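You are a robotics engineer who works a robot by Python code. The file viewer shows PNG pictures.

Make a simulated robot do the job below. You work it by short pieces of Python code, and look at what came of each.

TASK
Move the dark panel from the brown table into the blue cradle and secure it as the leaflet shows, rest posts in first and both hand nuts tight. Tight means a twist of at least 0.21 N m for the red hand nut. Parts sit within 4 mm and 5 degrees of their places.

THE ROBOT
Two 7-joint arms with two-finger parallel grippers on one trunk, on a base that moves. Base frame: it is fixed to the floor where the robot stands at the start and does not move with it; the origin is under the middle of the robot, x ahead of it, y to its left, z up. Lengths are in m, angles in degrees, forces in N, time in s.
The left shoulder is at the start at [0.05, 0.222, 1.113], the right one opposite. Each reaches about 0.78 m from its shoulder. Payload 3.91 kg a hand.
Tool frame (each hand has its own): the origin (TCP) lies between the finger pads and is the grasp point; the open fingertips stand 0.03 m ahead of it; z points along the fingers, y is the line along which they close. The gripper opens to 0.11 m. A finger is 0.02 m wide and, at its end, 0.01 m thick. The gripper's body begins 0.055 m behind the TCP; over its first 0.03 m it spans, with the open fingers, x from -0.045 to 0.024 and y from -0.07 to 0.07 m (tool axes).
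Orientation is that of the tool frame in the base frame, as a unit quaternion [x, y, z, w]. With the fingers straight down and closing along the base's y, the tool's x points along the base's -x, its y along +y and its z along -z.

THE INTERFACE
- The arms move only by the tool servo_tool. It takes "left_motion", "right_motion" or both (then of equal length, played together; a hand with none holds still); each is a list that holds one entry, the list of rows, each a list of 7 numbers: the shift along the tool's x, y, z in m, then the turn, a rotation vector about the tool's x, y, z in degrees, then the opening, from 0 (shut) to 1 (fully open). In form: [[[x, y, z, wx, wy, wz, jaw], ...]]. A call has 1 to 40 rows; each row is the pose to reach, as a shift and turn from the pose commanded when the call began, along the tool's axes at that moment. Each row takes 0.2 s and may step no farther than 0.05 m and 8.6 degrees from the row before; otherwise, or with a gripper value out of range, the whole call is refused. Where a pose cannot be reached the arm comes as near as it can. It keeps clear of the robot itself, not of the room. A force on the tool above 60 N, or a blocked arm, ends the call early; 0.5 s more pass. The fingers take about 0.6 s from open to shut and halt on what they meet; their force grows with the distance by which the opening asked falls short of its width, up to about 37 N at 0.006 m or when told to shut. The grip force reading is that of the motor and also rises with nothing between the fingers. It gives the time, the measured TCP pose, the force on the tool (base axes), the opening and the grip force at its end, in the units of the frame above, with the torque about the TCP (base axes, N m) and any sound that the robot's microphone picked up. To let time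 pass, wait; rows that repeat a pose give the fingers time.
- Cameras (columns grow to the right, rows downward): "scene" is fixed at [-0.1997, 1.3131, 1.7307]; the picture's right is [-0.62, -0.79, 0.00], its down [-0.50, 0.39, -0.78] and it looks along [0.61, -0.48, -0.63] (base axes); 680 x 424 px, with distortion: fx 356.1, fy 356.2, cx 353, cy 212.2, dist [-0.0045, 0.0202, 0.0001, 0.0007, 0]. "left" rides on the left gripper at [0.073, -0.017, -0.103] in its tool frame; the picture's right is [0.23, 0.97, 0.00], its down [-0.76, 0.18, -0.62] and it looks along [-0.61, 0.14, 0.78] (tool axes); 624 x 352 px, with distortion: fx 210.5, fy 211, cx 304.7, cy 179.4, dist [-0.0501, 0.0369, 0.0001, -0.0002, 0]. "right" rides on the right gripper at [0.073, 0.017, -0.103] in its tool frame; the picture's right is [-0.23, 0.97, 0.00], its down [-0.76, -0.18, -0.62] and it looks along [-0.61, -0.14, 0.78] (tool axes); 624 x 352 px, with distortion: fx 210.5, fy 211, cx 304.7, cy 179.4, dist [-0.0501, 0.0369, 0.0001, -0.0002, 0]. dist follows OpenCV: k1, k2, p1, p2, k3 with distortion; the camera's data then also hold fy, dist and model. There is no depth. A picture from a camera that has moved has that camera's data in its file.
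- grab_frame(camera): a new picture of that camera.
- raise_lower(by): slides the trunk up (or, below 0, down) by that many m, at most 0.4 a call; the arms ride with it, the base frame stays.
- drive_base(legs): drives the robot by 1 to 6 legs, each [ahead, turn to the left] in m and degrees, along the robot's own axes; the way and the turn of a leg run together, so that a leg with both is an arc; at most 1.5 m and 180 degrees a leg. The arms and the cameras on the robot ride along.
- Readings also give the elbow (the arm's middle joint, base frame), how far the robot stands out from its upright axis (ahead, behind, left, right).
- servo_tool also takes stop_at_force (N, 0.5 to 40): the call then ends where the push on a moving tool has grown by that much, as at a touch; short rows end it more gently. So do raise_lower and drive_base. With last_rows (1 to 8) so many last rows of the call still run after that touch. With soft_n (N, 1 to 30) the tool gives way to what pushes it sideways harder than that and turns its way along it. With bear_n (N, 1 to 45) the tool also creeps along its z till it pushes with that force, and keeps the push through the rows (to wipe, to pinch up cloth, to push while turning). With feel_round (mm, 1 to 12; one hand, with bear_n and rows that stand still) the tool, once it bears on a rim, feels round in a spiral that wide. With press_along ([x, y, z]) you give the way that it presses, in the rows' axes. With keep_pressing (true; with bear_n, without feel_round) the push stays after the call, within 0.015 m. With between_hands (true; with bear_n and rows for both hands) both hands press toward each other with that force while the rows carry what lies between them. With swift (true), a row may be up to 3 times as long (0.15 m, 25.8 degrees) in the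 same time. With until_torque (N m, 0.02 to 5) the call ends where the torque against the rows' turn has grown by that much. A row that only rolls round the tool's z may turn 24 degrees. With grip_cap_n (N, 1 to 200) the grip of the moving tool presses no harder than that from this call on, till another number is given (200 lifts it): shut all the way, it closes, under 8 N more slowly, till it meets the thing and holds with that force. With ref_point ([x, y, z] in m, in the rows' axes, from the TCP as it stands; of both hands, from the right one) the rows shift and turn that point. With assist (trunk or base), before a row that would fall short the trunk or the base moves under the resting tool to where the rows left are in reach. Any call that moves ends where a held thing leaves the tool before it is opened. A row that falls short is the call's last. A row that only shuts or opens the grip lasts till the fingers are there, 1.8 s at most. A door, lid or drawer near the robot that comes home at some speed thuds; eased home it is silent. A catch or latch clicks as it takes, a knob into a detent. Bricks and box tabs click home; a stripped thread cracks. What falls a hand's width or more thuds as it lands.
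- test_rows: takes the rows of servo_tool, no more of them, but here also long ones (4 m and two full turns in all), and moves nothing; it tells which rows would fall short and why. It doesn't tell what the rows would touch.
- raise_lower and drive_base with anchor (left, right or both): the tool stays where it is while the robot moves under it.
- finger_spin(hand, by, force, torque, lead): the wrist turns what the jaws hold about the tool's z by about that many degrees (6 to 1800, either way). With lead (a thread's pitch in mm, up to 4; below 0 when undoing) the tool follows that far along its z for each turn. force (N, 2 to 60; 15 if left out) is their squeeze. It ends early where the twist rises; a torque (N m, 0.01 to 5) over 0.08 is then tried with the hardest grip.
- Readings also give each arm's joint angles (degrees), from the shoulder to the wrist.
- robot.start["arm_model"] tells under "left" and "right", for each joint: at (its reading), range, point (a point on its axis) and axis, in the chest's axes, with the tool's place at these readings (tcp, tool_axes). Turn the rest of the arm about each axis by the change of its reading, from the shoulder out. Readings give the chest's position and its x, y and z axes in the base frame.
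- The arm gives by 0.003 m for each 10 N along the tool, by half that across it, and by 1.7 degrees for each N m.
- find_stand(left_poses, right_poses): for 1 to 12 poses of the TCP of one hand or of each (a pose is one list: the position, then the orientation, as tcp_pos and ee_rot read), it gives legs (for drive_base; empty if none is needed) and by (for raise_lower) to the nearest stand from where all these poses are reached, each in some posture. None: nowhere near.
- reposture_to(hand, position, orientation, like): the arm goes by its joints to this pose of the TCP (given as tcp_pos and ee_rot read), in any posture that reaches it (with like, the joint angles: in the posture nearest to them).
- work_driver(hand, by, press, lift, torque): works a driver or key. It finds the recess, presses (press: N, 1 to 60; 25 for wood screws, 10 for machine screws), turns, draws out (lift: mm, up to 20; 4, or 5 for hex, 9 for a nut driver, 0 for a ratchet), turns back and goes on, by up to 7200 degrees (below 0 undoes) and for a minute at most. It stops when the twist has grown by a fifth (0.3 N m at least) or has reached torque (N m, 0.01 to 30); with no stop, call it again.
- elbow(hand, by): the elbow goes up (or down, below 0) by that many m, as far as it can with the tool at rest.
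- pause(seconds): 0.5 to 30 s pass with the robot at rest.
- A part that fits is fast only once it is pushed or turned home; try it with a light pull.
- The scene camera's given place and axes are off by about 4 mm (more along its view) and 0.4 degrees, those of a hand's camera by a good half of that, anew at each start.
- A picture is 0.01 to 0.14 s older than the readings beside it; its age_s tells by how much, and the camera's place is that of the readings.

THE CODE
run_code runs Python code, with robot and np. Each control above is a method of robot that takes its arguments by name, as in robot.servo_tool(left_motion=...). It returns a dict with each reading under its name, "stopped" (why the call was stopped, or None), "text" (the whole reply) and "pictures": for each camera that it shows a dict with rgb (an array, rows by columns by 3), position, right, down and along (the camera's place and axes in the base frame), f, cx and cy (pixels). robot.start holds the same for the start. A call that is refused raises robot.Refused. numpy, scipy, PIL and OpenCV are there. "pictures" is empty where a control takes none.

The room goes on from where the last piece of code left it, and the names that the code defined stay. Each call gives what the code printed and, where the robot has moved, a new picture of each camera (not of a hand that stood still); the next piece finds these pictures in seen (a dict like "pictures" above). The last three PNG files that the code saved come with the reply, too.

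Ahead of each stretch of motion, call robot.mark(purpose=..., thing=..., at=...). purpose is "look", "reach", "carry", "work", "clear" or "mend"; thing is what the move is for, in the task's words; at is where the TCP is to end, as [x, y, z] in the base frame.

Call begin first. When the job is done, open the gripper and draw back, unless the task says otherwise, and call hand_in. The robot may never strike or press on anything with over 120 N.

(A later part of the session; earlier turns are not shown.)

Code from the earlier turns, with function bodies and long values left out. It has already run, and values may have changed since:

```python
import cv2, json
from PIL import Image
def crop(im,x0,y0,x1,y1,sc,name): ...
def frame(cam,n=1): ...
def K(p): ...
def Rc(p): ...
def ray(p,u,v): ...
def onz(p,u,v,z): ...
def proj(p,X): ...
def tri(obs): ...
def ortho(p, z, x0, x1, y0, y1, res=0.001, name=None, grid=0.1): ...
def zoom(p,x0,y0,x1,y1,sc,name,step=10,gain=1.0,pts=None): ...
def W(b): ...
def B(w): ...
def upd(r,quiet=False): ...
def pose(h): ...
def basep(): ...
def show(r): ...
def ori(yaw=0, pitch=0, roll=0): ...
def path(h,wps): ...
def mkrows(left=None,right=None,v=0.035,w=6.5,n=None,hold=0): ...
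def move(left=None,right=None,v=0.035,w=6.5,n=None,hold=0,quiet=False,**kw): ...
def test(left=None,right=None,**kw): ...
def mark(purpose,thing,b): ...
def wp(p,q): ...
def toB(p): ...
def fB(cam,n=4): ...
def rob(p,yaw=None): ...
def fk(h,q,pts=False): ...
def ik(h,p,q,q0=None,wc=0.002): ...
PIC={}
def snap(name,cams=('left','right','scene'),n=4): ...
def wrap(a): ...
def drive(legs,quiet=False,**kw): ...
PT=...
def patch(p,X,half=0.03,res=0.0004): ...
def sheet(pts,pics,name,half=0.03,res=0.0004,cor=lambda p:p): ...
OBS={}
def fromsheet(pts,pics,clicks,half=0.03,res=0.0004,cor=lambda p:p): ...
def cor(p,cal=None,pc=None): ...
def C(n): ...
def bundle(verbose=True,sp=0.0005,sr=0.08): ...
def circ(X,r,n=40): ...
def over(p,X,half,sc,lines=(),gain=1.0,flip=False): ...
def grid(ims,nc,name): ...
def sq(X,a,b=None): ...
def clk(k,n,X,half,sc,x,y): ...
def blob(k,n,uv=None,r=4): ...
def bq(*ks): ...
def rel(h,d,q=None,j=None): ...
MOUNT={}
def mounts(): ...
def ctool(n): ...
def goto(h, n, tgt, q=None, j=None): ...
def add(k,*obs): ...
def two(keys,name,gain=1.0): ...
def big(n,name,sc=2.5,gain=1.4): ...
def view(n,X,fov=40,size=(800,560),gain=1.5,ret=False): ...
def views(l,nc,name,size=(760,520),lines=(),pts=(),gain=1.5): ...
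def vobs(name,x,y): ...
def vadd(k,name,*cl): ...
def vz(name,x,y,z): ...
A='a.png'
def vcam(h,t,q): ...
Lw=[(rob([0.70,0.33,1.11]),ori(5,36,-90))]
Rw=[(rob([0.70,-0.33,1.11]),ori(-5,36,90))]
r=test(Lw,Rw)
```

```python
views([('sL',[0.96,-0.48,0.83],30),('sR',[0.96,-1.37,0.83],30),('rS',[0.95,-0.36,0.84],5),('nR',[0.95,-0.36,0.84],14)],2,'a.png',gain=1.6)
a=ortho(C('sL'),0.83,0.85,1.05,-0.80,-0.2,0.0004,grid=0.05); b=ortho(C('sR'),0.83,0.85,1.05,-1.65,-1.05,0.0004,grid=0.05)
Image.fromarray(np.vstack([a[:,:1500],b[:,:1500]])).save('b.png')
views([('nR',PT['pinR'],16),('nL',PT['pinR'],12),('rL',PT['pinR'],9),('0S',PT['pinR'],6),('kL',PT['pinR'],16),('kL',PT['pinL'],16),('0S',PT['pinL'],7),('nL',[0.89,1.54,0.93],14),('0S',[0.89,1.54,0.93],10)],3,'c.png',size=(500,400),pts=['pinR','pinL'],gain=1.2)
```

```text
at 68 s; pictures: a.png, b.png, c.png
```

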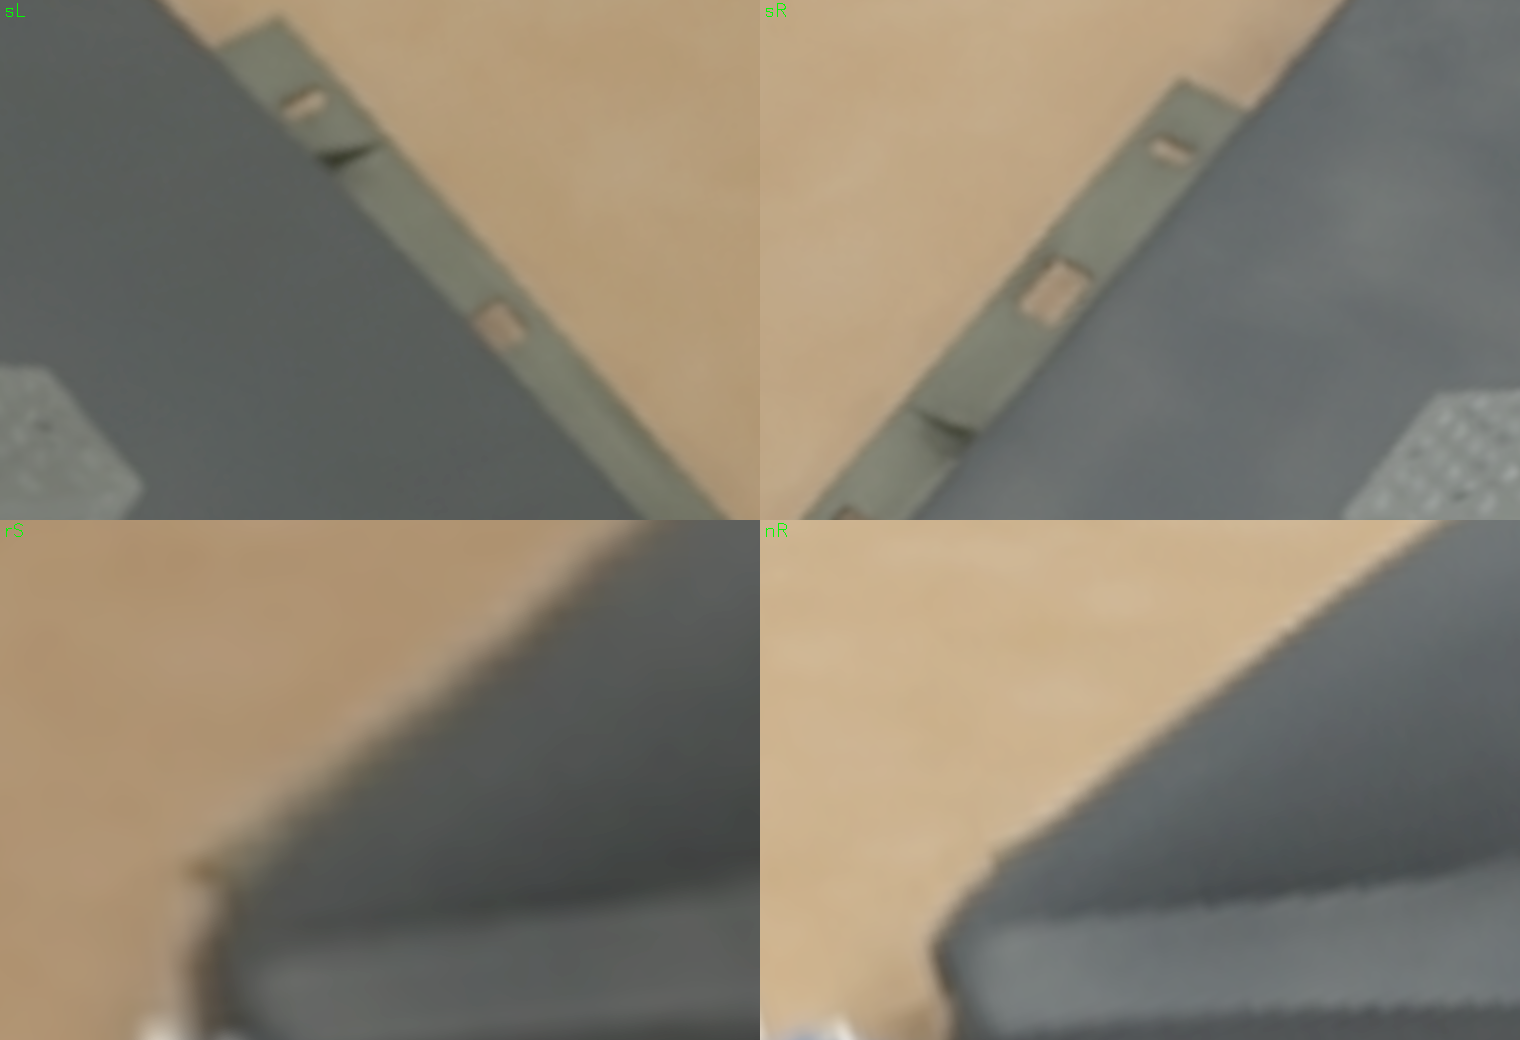

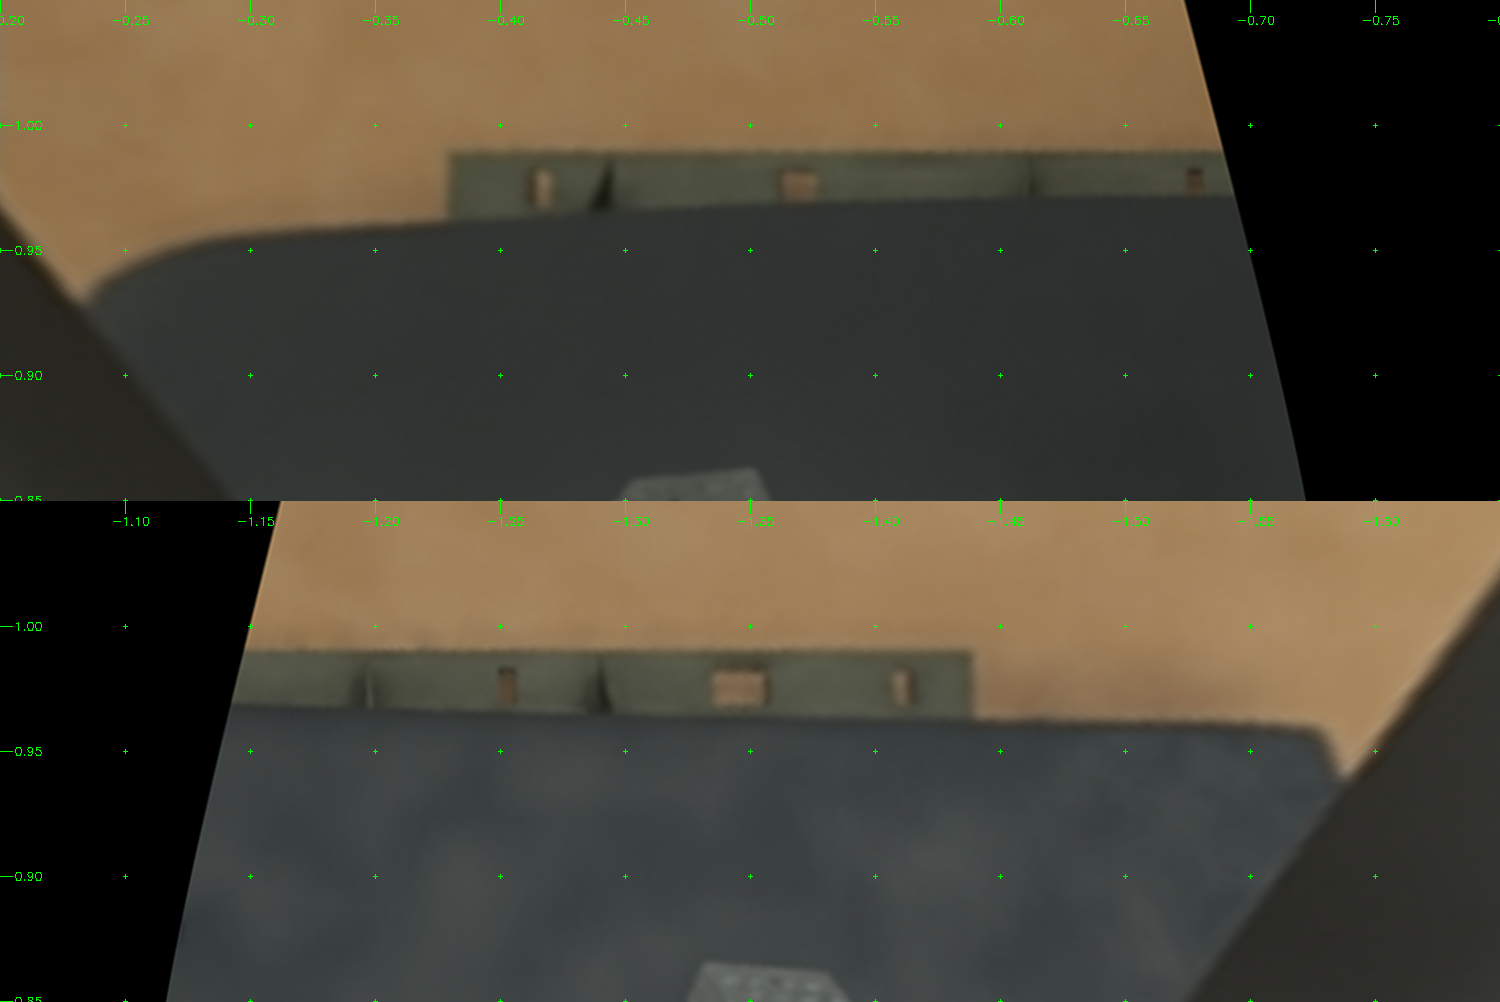

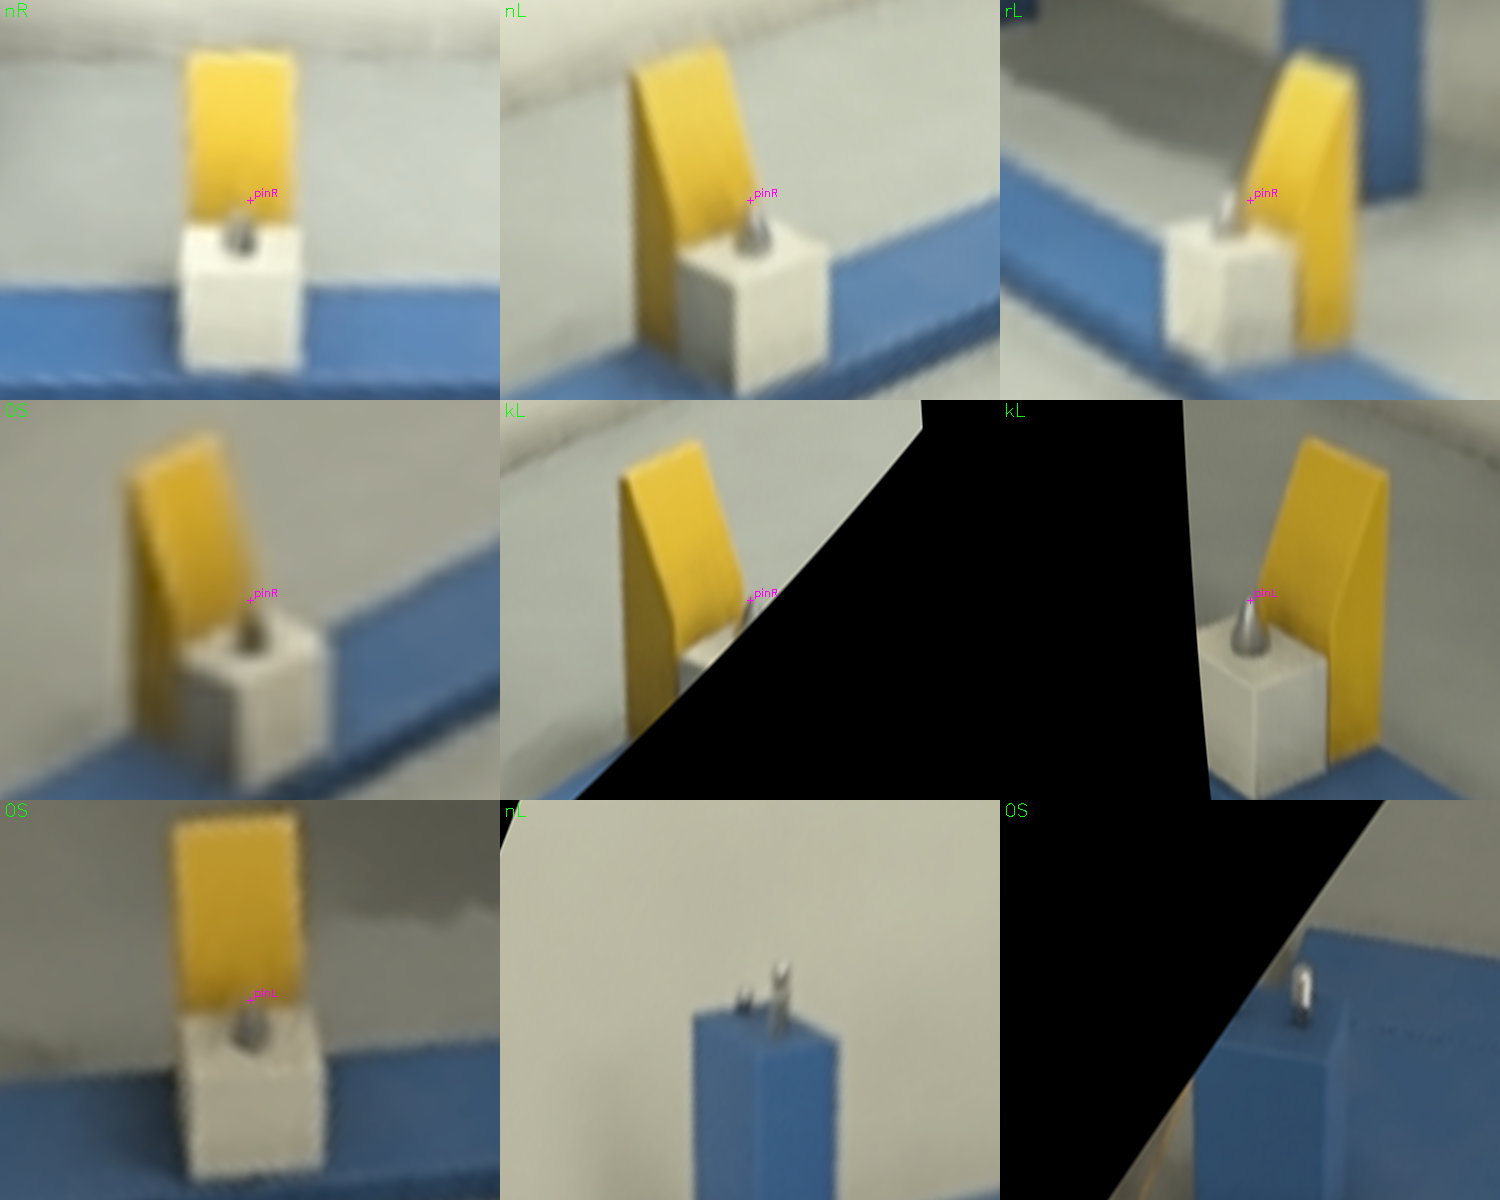

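```python
Cc='c.png'
vadd('pinR',Cc,(241,208),(757,197),(1228,187))
vadd('pinRb',Cc,(241,243),(755,242),(1227,232),(252,644))
vadd('pinLb',Cc,(1251,645),(251,1037))
vadd('gR_tl',Cc,(185,50),(628,68),(1297,50)); vadd('gR_tr',Cc,(297,52),(718,43),(1360,70))
vadd('studL',Cc,(781,964),(1302,967)); vadd('studLb',Cc,(780,1032),(1301,1021))
vadd('towL_fr',Cc,(762,1052),(1327,1061)); vadd('towL_br',Cc,(840,1040),(1349,1003))
vadd('P_flL','a.png',(279,15),(183,868),(990,862))
del OBS[('pinL','0S')]; OBS[('pinL','0S')]=np.array(vobs(Cc,249,998)[1:])
for k in [k for k in OBS if k[0] in('P_hoodR','P_step','P_BLtop','P_vFL','P_cL1','P_cL0','P_tip','P_notch','P_padFR','towR_flb','towR_fl','towR_fr','restR')]: del OBS[k]
bq('pinL','pinR','pinRb','pinLb','studL','studLb','towL_fr','towL_br','studR','dowR','P_flL','gR_tl','gR_tr','gL_tl','gL_tr','blkL_br_top','scene')
HL=vobs('a.png',499,324); HR=vobs('a.png',1055,292); FL=vobs('a.png',279,15); FR=vobs('a.png',1181,78)
for z in(0.81,0.805,0.80,0.795):
    a,b,c,d=[onz(C(n),u,v,z) for n,u,v in(HL,HR,FL,FR)]; print(z,a,b,np.linalg.norm(a-b),c,d)
```

```text
pinR [1.0392 0.3296 0.8649] [(-2.16, -1.5), (0.22, 0.07), (0.51, 0.83), (0.96, 0.08), (-0.42, -0.29)]
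pinRb [1.0384 0.3295 0.8482] [(0.34, 0.32), (0.24, -0.15), (-0.23, -0.09), (0.27, -0.0)]
pinLb [1.0422 1.1779 0.8493] [(-0.43, 0.35), (0.07, 0.09)]
gR_tl [1.0813 0.3503 0.9079] [(-0.5, -0.17), (0.27, 0.41), (0.42, 0.62), (0.08, 0.44), (-0.39, -0.37)]
gR_tr [1.0814 0.3077 0.9071] [(-0.54, 0.04), (-0.15, 0.18), (0.27, 0.71), (-0.51, 0.53), (-0.07, -1.02)]
studL [0.8922 1.5186 0.9513] [(0.05, -0.07), (-0.05, -0.09)]
studLb [0.8919 1.5185 0.9218] [(0.06, -0.09), (-0.06, -0.11)]
towL_fr [0.8735 1.5028 0.9205] [(0.25, -0.38), (-0.24, -0.45)]
towL_br [0.9106 1.5021 0.9196] [(0.14, -0.23), (-0.14, -0.28)]
P_flL [ 1.0029 -0.3574  0.8023] [(-0.76, -0.07), (0.07, 0.53), (-0.48, 0.41)]
  big P_olFR qL [-0.15 -0.83]
  big studR rL [-0.09  0.98]
  big gR_tr rL [ 0.26 -0.85]
  big pinR nL [1.05 0.07]
cost 57.23563689316303 finger [0.0099 0.0009 0.0299]
left [ 1.  -0.4  1.6] [ 0.07  0.26 -0.05] sd [0.3 0.6 0.9]
right [-0.4  0.7  1.6] [-0.03  0.04  0.13] sd [0.3 0.6 0.9]
scene [ 0.5 -1.2  8.4] [-0.3   0.46 -0.15] sd [2.5 2.7 2.7]
P_flL [ 1.0028 -0.3575  0.8015] [1.2 1.4 1.7]
blkL_br_top [1.058  1.1557 0.8478] [2.1 1.6 1.9]
dowR [ 0.8391 -0.0902  0.911 ] [0.9 1.3 1.2]
gL_tl [1.0831 1.1971 0.9087] [2.2 1.7 1.7]
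gL_tr [1.0844 1.1576 0.9077] [2.2 1.6 1.7]
gR_tl [1.0828 0.3486 0.9062] [1.5 1.1 1.4]
gR_tr [1.0828 0.306  0.905 ] [1.5 1.2 1.4]
pinL [1.043  1.178  0.8658] [2.  1.7 1.8]
pinLb [1.0429 1.1773 0.8488] [2.  1.7 1.8]
pinR [1.0415 0.3282 0.8633] [1.4 1.2 1.4]
pinRb [1.0405 0.3277 0.8467] [1.5 1.1 1.5]
studL [0.8926 1.5181 0.9509] [2.4 2.5 2. ]
studLb [0.8923 1.518  0.9213] [2.4 2.6 2.1]
studR [ 0.8397 -0.0614  0.9288] [0.9 1.3 1.2]
towL_br [0.911  1.5017 0.919 ] [2.4 2.5 2.1]
towL_fr [0.874  1.5024 0.9198] [2.3 2.5 2.1]
0.81 [ 0.9837 -0.5111  0.81  ] [ 0.9832 -1.3546  0.81  ] 0.8435149700572874 [ 0.9974 -0.3646  0.81  ] [ 0.9984 -1.4523  0.81  ]
0.805 [ 0.9857 -0.5092  0.805 ] [ 0.9852 -1.3569  0.805 ] 0.8477498041978375 [ 0.9995 -0.3608  0.805 ] [ 1.0006 -1.4559  0.805 ]
0.8 [ 0.9876 -0.5072  0.8   ] [ 0.9872 -1.3592  0.8   ] 0.8519846383415763 [ 1.0017 -0.357   0.8   ] [ 1.0028 -1.4594  0.8   ]
0.795 [ 0.9896 -0.5053  0.795 ] [ 0.9891 -1.3615  0.795 ] 0.8562194724884564 [ 1.0038 -0.3532  0.795 ] [ 1.005  -1.4629  0.795 ]
at 68 s; pictures: none, as the robot has not moved
```

```python
PT['P_hL']=onz(C(HL[0]),*HL[1:],0.8025); PT['P_hR']=onz(C(HR[0]),*HR[1:],0.8025); PT['P_flR']=onz(C(FR[0]),*FR[1:],0.8025)
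Lw=[([0.64,-0.585,1.075],ori(0,68,-90)),([0.57,-0.58,0.95],ori(0,86,-90))]
Rw=[([0.62,-1.28,1.04],ori(0,62,90)),([0.54,-1.33,0.895],ori(-5,78,90))]
r=test(Lw,Rw)
if 'every row' in r['text']:
    mark('reach','dark panel',Lw[-1][0])
    move(Lw,Rw); snap('t',n=6)
    views([('tL',[0.76,-0.55,0.90],80),('tR',[0.66,-1.35,0.85],80)],2,'a.png',size=(760,760))
```

```text
every row is in reach
t 74.0 stopped: None base [ 0.1679 -0.9161 -0.1621] chestz 1.1147 out [0.432, 0.293, 0.382, 0.453]
  left [ 0.5674 -0.5792  0.949 ] z [ 0.997 -0.    -0.075] y [-0.075  0.006 -0.997] F [-0.4  0.2  0.8] T [ 0.02 -0.02  0.01] w 0.1078 g 0.0
      q [-22.9, 9.9, 25.8, 138.1, -140.9, 34.8, -106.2] elb [ 0.122 -0.63   0.838]
  right [ 0.542  -1.3274  0.8923] z [ 0.974 -0.087 -0.21 ] y [ 0.21  -0.015  0.978] F [-0.3  0.2 -0.2] T [0.   0.02 0.01] w 0.1075 g 0.1
      q [-33.4, 20.0, 32.5, 129.1, -134.3, 27.3, -102.0] elb [ 0.082 -1.251  0.875]
  * left joints allow a turn about the tool's z of [100.0, -40.0]
  * right joints allow a turn about the tool's z of [80.0, -110.0]
at 74 s; pictures: scene, right, left, a.png
```

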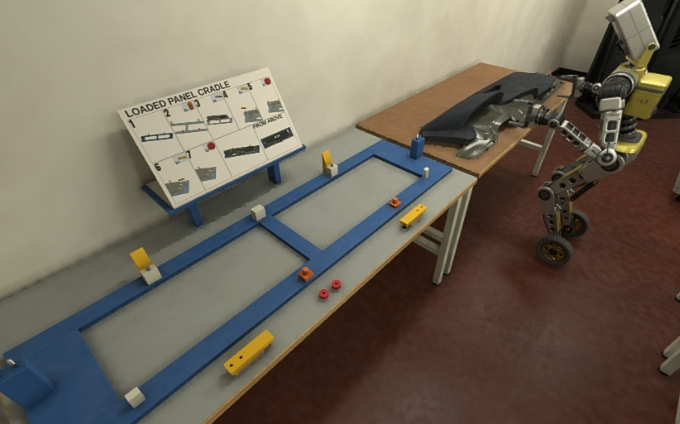

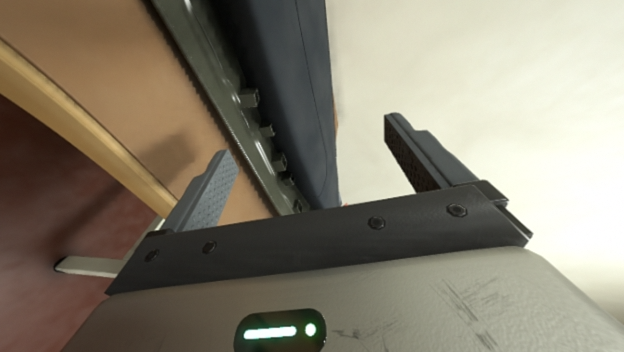

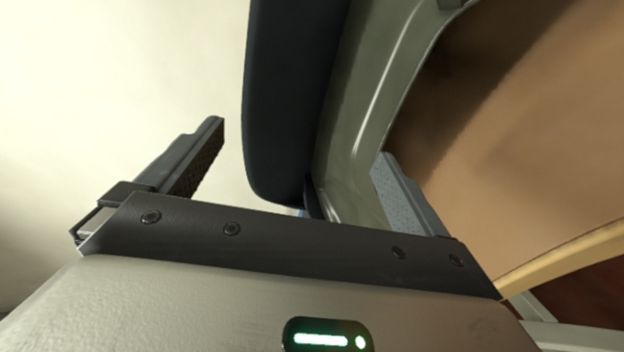

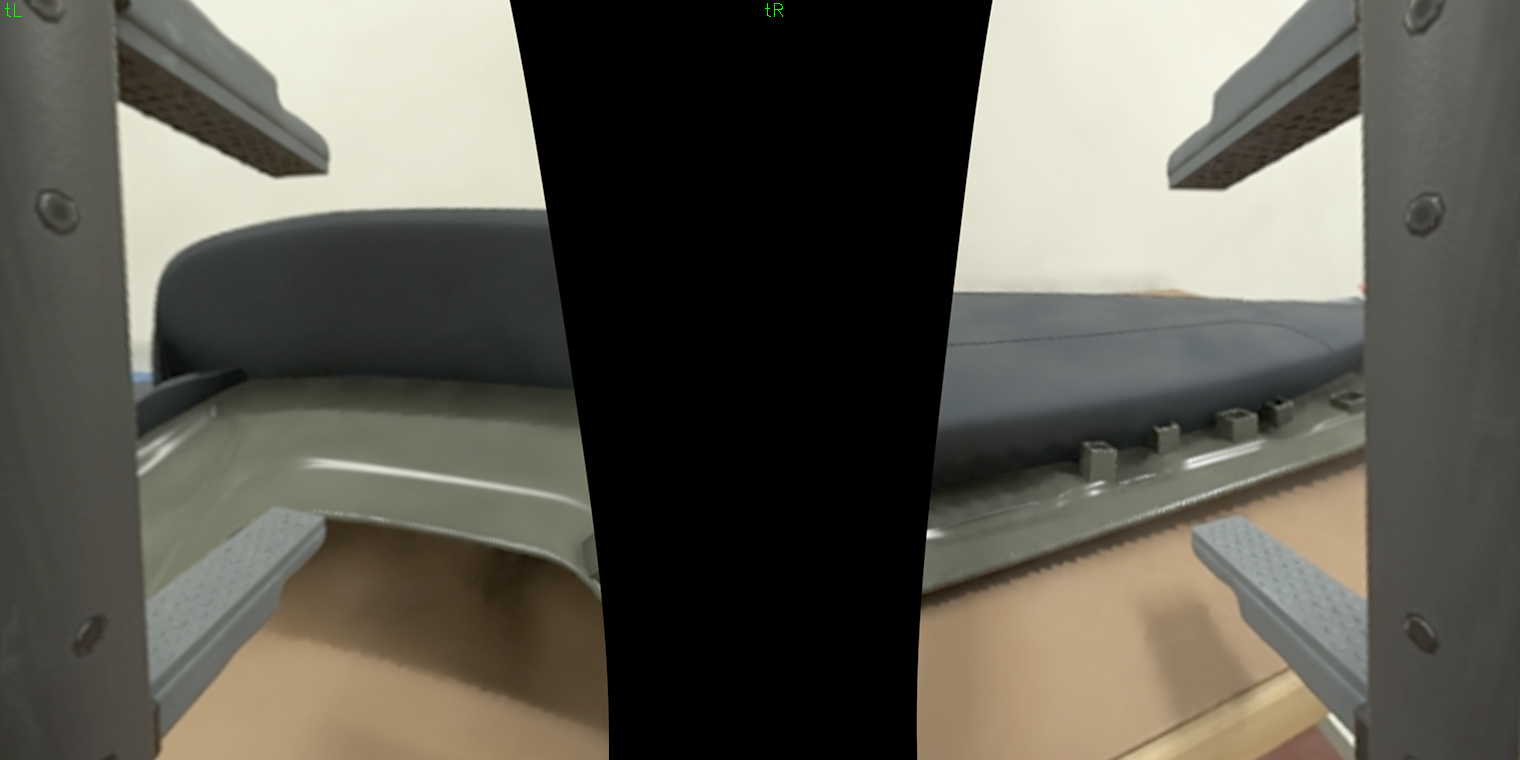

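```python
def slices(pics,y0,x0,x1,z0,z1,name,res=0.0006,nc=2,gain=1.8,lines=()):
    xs=np.arange(x0,x1,res); zs=np.arange(z1,z0,-res); X,Z=np.meshgrid(xs,zs); ims=[]
    for n in pics:
        p=C(n); uv=proj(p,np.c_[X.ravel(),np.full(X.size,y0),Z.ravel()]).astype(np.float32)
        im=cv2.remap(p['rgb'],uv[:,0].reshape(X.shape),uv[:,1].reshape(X.shape),cv2.INTER_CUBIC); im=(255*(im/255.)**(1/gain)).astype(np.uint8)
        for x in np.arange(np.ceil(x0/.05)*.05,x1,.05):
            c=int((x-x0)/res); cv2.putText(im,'%.2f'%x,(c-14,im.shape[0]-4),0,0.4,(0,255,0),1)
            for z in np.arange(np.ceil(z0/.02)*.02,z1,.02):
                r=int((z1-z)/res); cv2.drawMarker(im,(c,r),(0,255,0),cv2.MARKER_CROSS,5,1); cv2.putText(im,'%.2f'%z,(0,r+4),0,0.4,(0,255,0),1)
        for L in lines: cv2.polylines(im,[np.array([[(a-x0)/res,(z1-b)/res] for a,b in L]).round().astype(np.int32)],False,(255,0,255),1,cv2.LINE_AA)
        cv2.putText(im,n,(60,14),0,0.5,(255,0,0),1); ims.append(im)
    grid(ims,nc,name)
slices(['tL','rL','sL','rS','oR','oL'],-0.54,0.56,1.0,0.78,1.02,'a.png')
slices(['tR','rR','sR','qL','pR','cS'],-1.40,0.56,0.82,0.78,0.92,'b.png',res=0.00035)
views([('tL',[0.76,-0.5,0.91],45),('tR',[0.65,-1.38,0.84],45)],2,'c.png',size=(760,600),gain=2.6)
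```

```text
at 74 s; pictures: a.png, b.png, c.png
```

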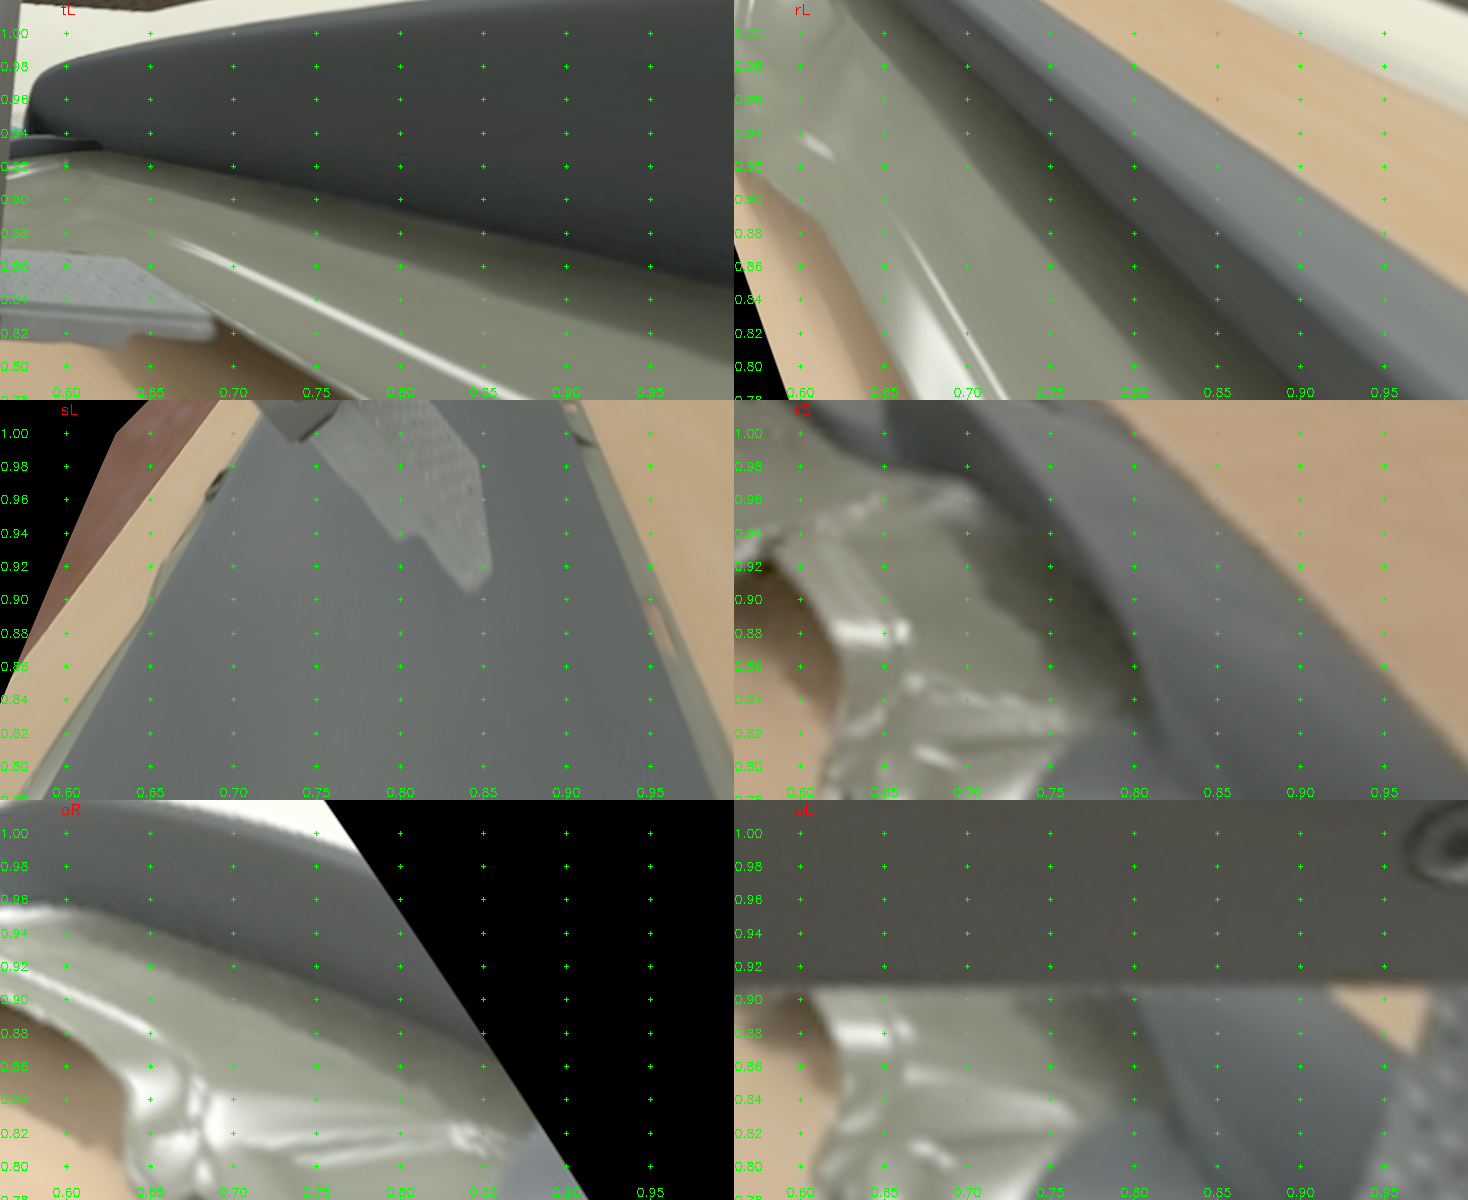

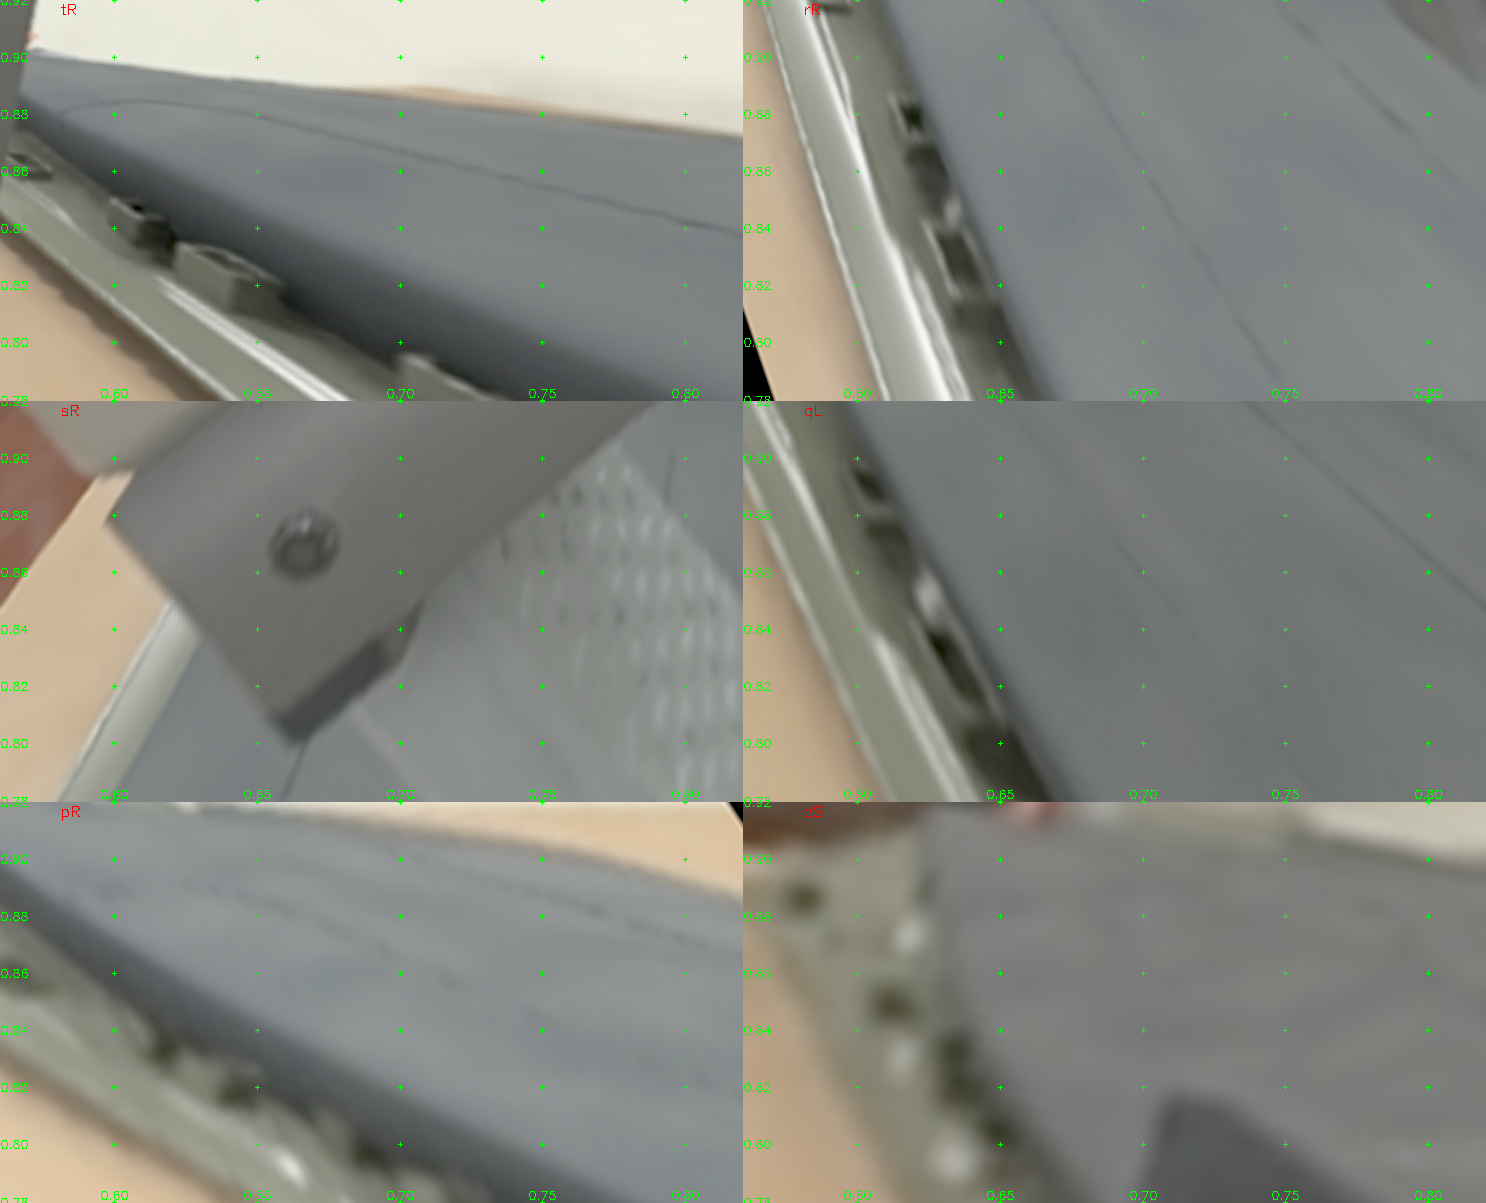

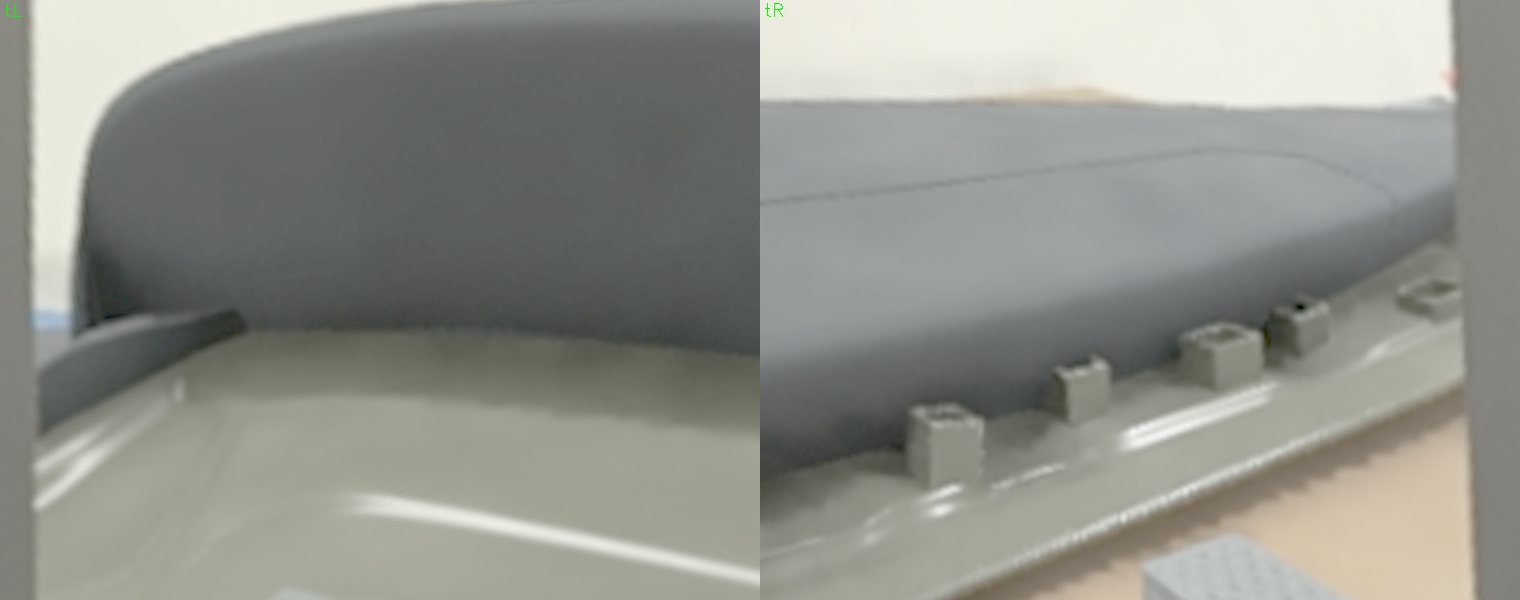

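```python
views([('cL',[-0.55,1.55,0.85],50),('bL',[-0.9,1.4,0.8],50),('oR',[-0.85,-0.2,0.9],70),('pR',[-0.9,-1.1,0.8],70)],2,'a.png',gain=1.1)
a=ortho(C('oR'),0.76,-1.3,0.0,-1.3,0.4,0.0023); b=ortho(C('pR'),0.76,-1.3,0.0,-1.9,-0.2,0.0023)
grid([a[:560,:735],b[:560,:735]],2,'b.png')
a=ortho(C('rR'),0.80,0.5,1.0,-1.85,-1.4,0.0009,grid=0.05); b=ortho(C('qL'),0.80,0.5,1.0,-1.85,-1.4,0.0009,grid=0.05); c=ortho(C('rR'),0.835,0.5,1.0,-1.85,-1.4,0.0009,grid=0.05)
grid([a,b,c],3,'c.png')
```

```text
at 74 s; pictures: a.png, b.png, c.png
```

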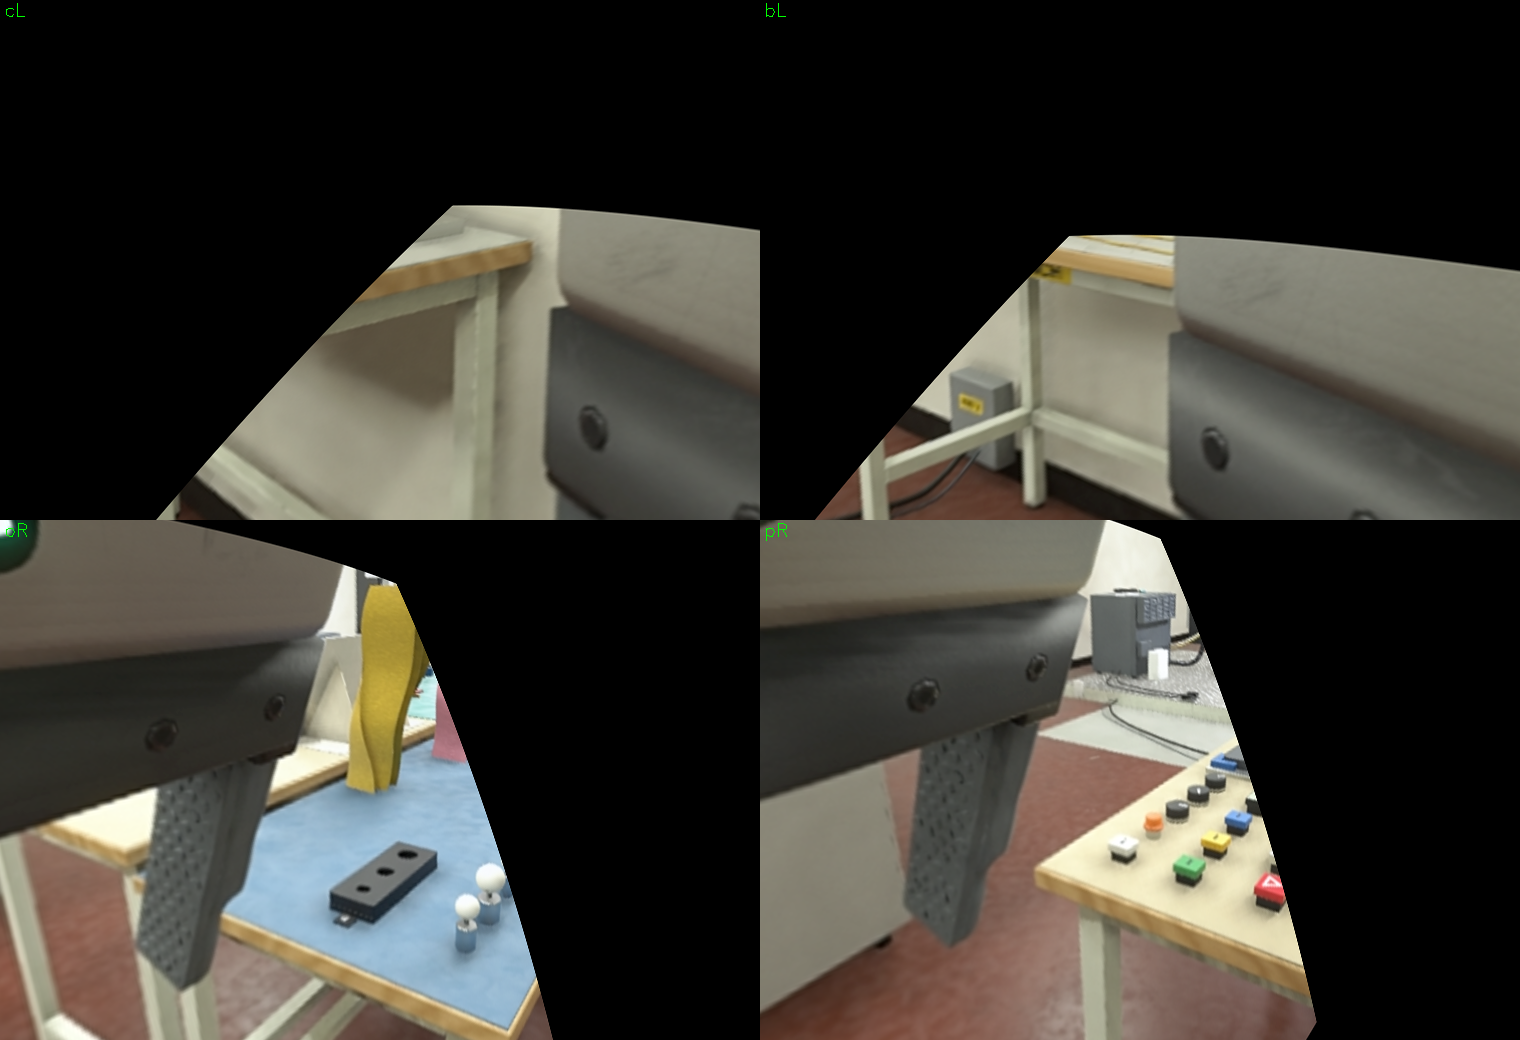

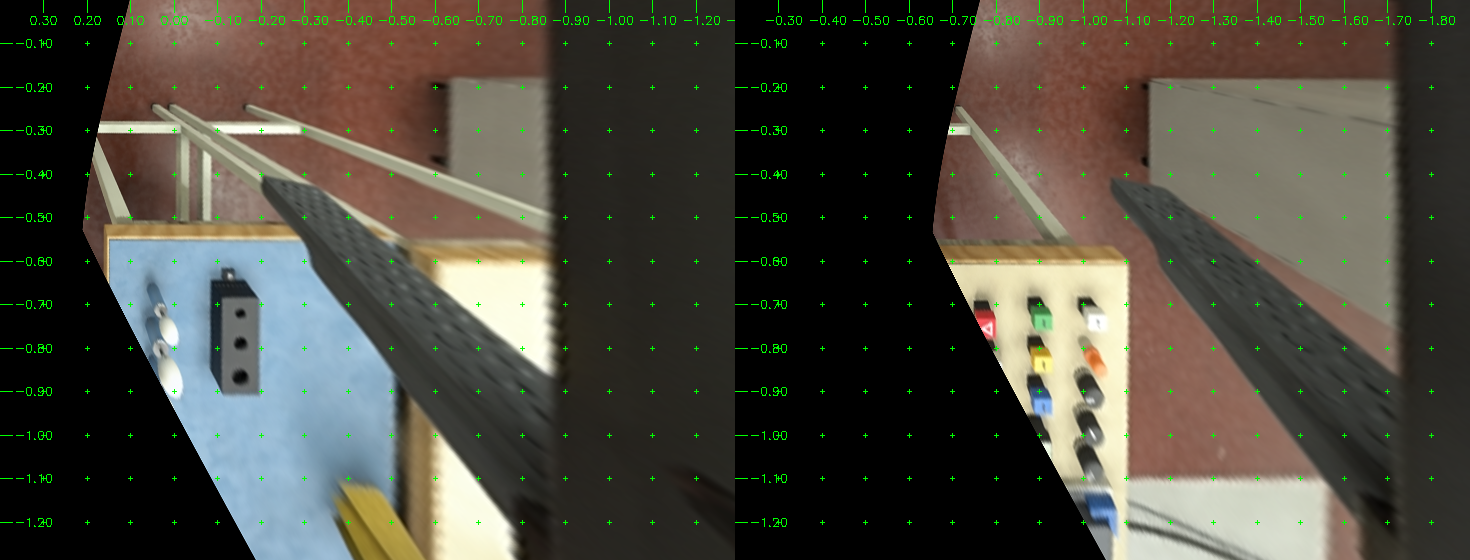

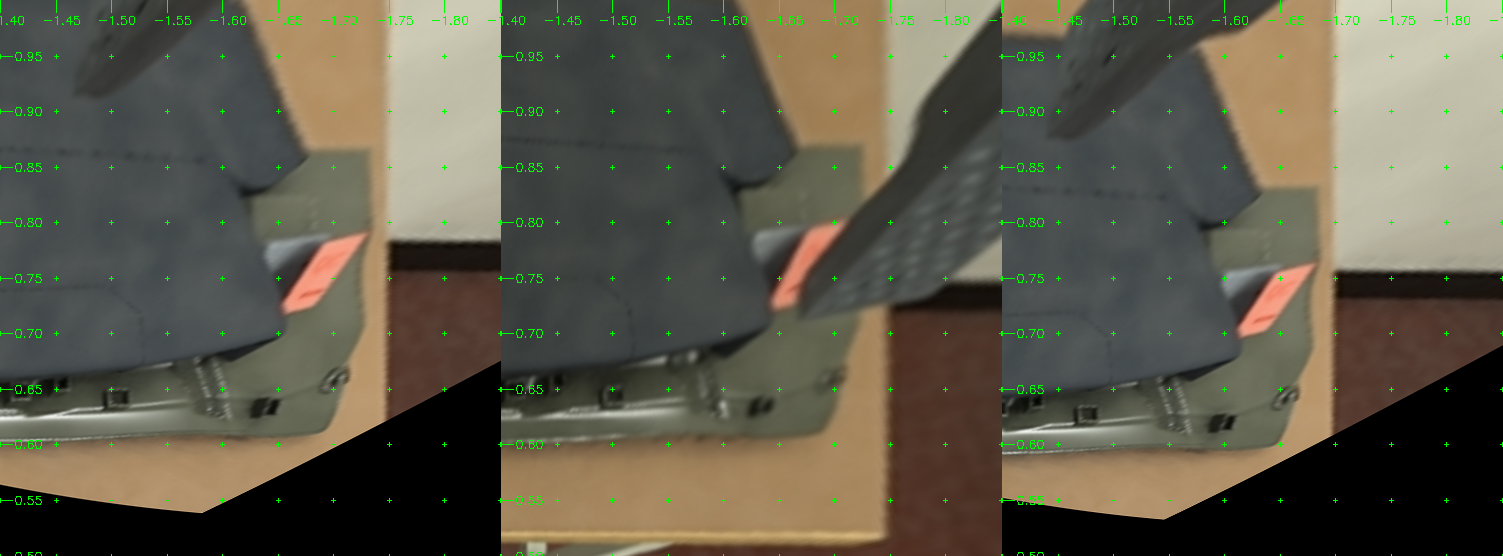

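```python
for y,nm in((-0.58,'a.png'),(-0.64,'b.png'),(-0.70,'c.png')):
    slices(['tL','rL','sL','rS','oR','pL'],y,0.62,0.90,0.85,1.04,nm,res=0.00056,nc=3,gain=2.0,lines=[[(0.83,0.884),(0.712,0.978),(0.705,0.99),(0.72,1.003),(0.76,0.993),(0.8,0.975),(0.85,0.948),(0.9,0.912)]])
```

```text
at 74 s; pictures: a.png, b.png, c.png
```

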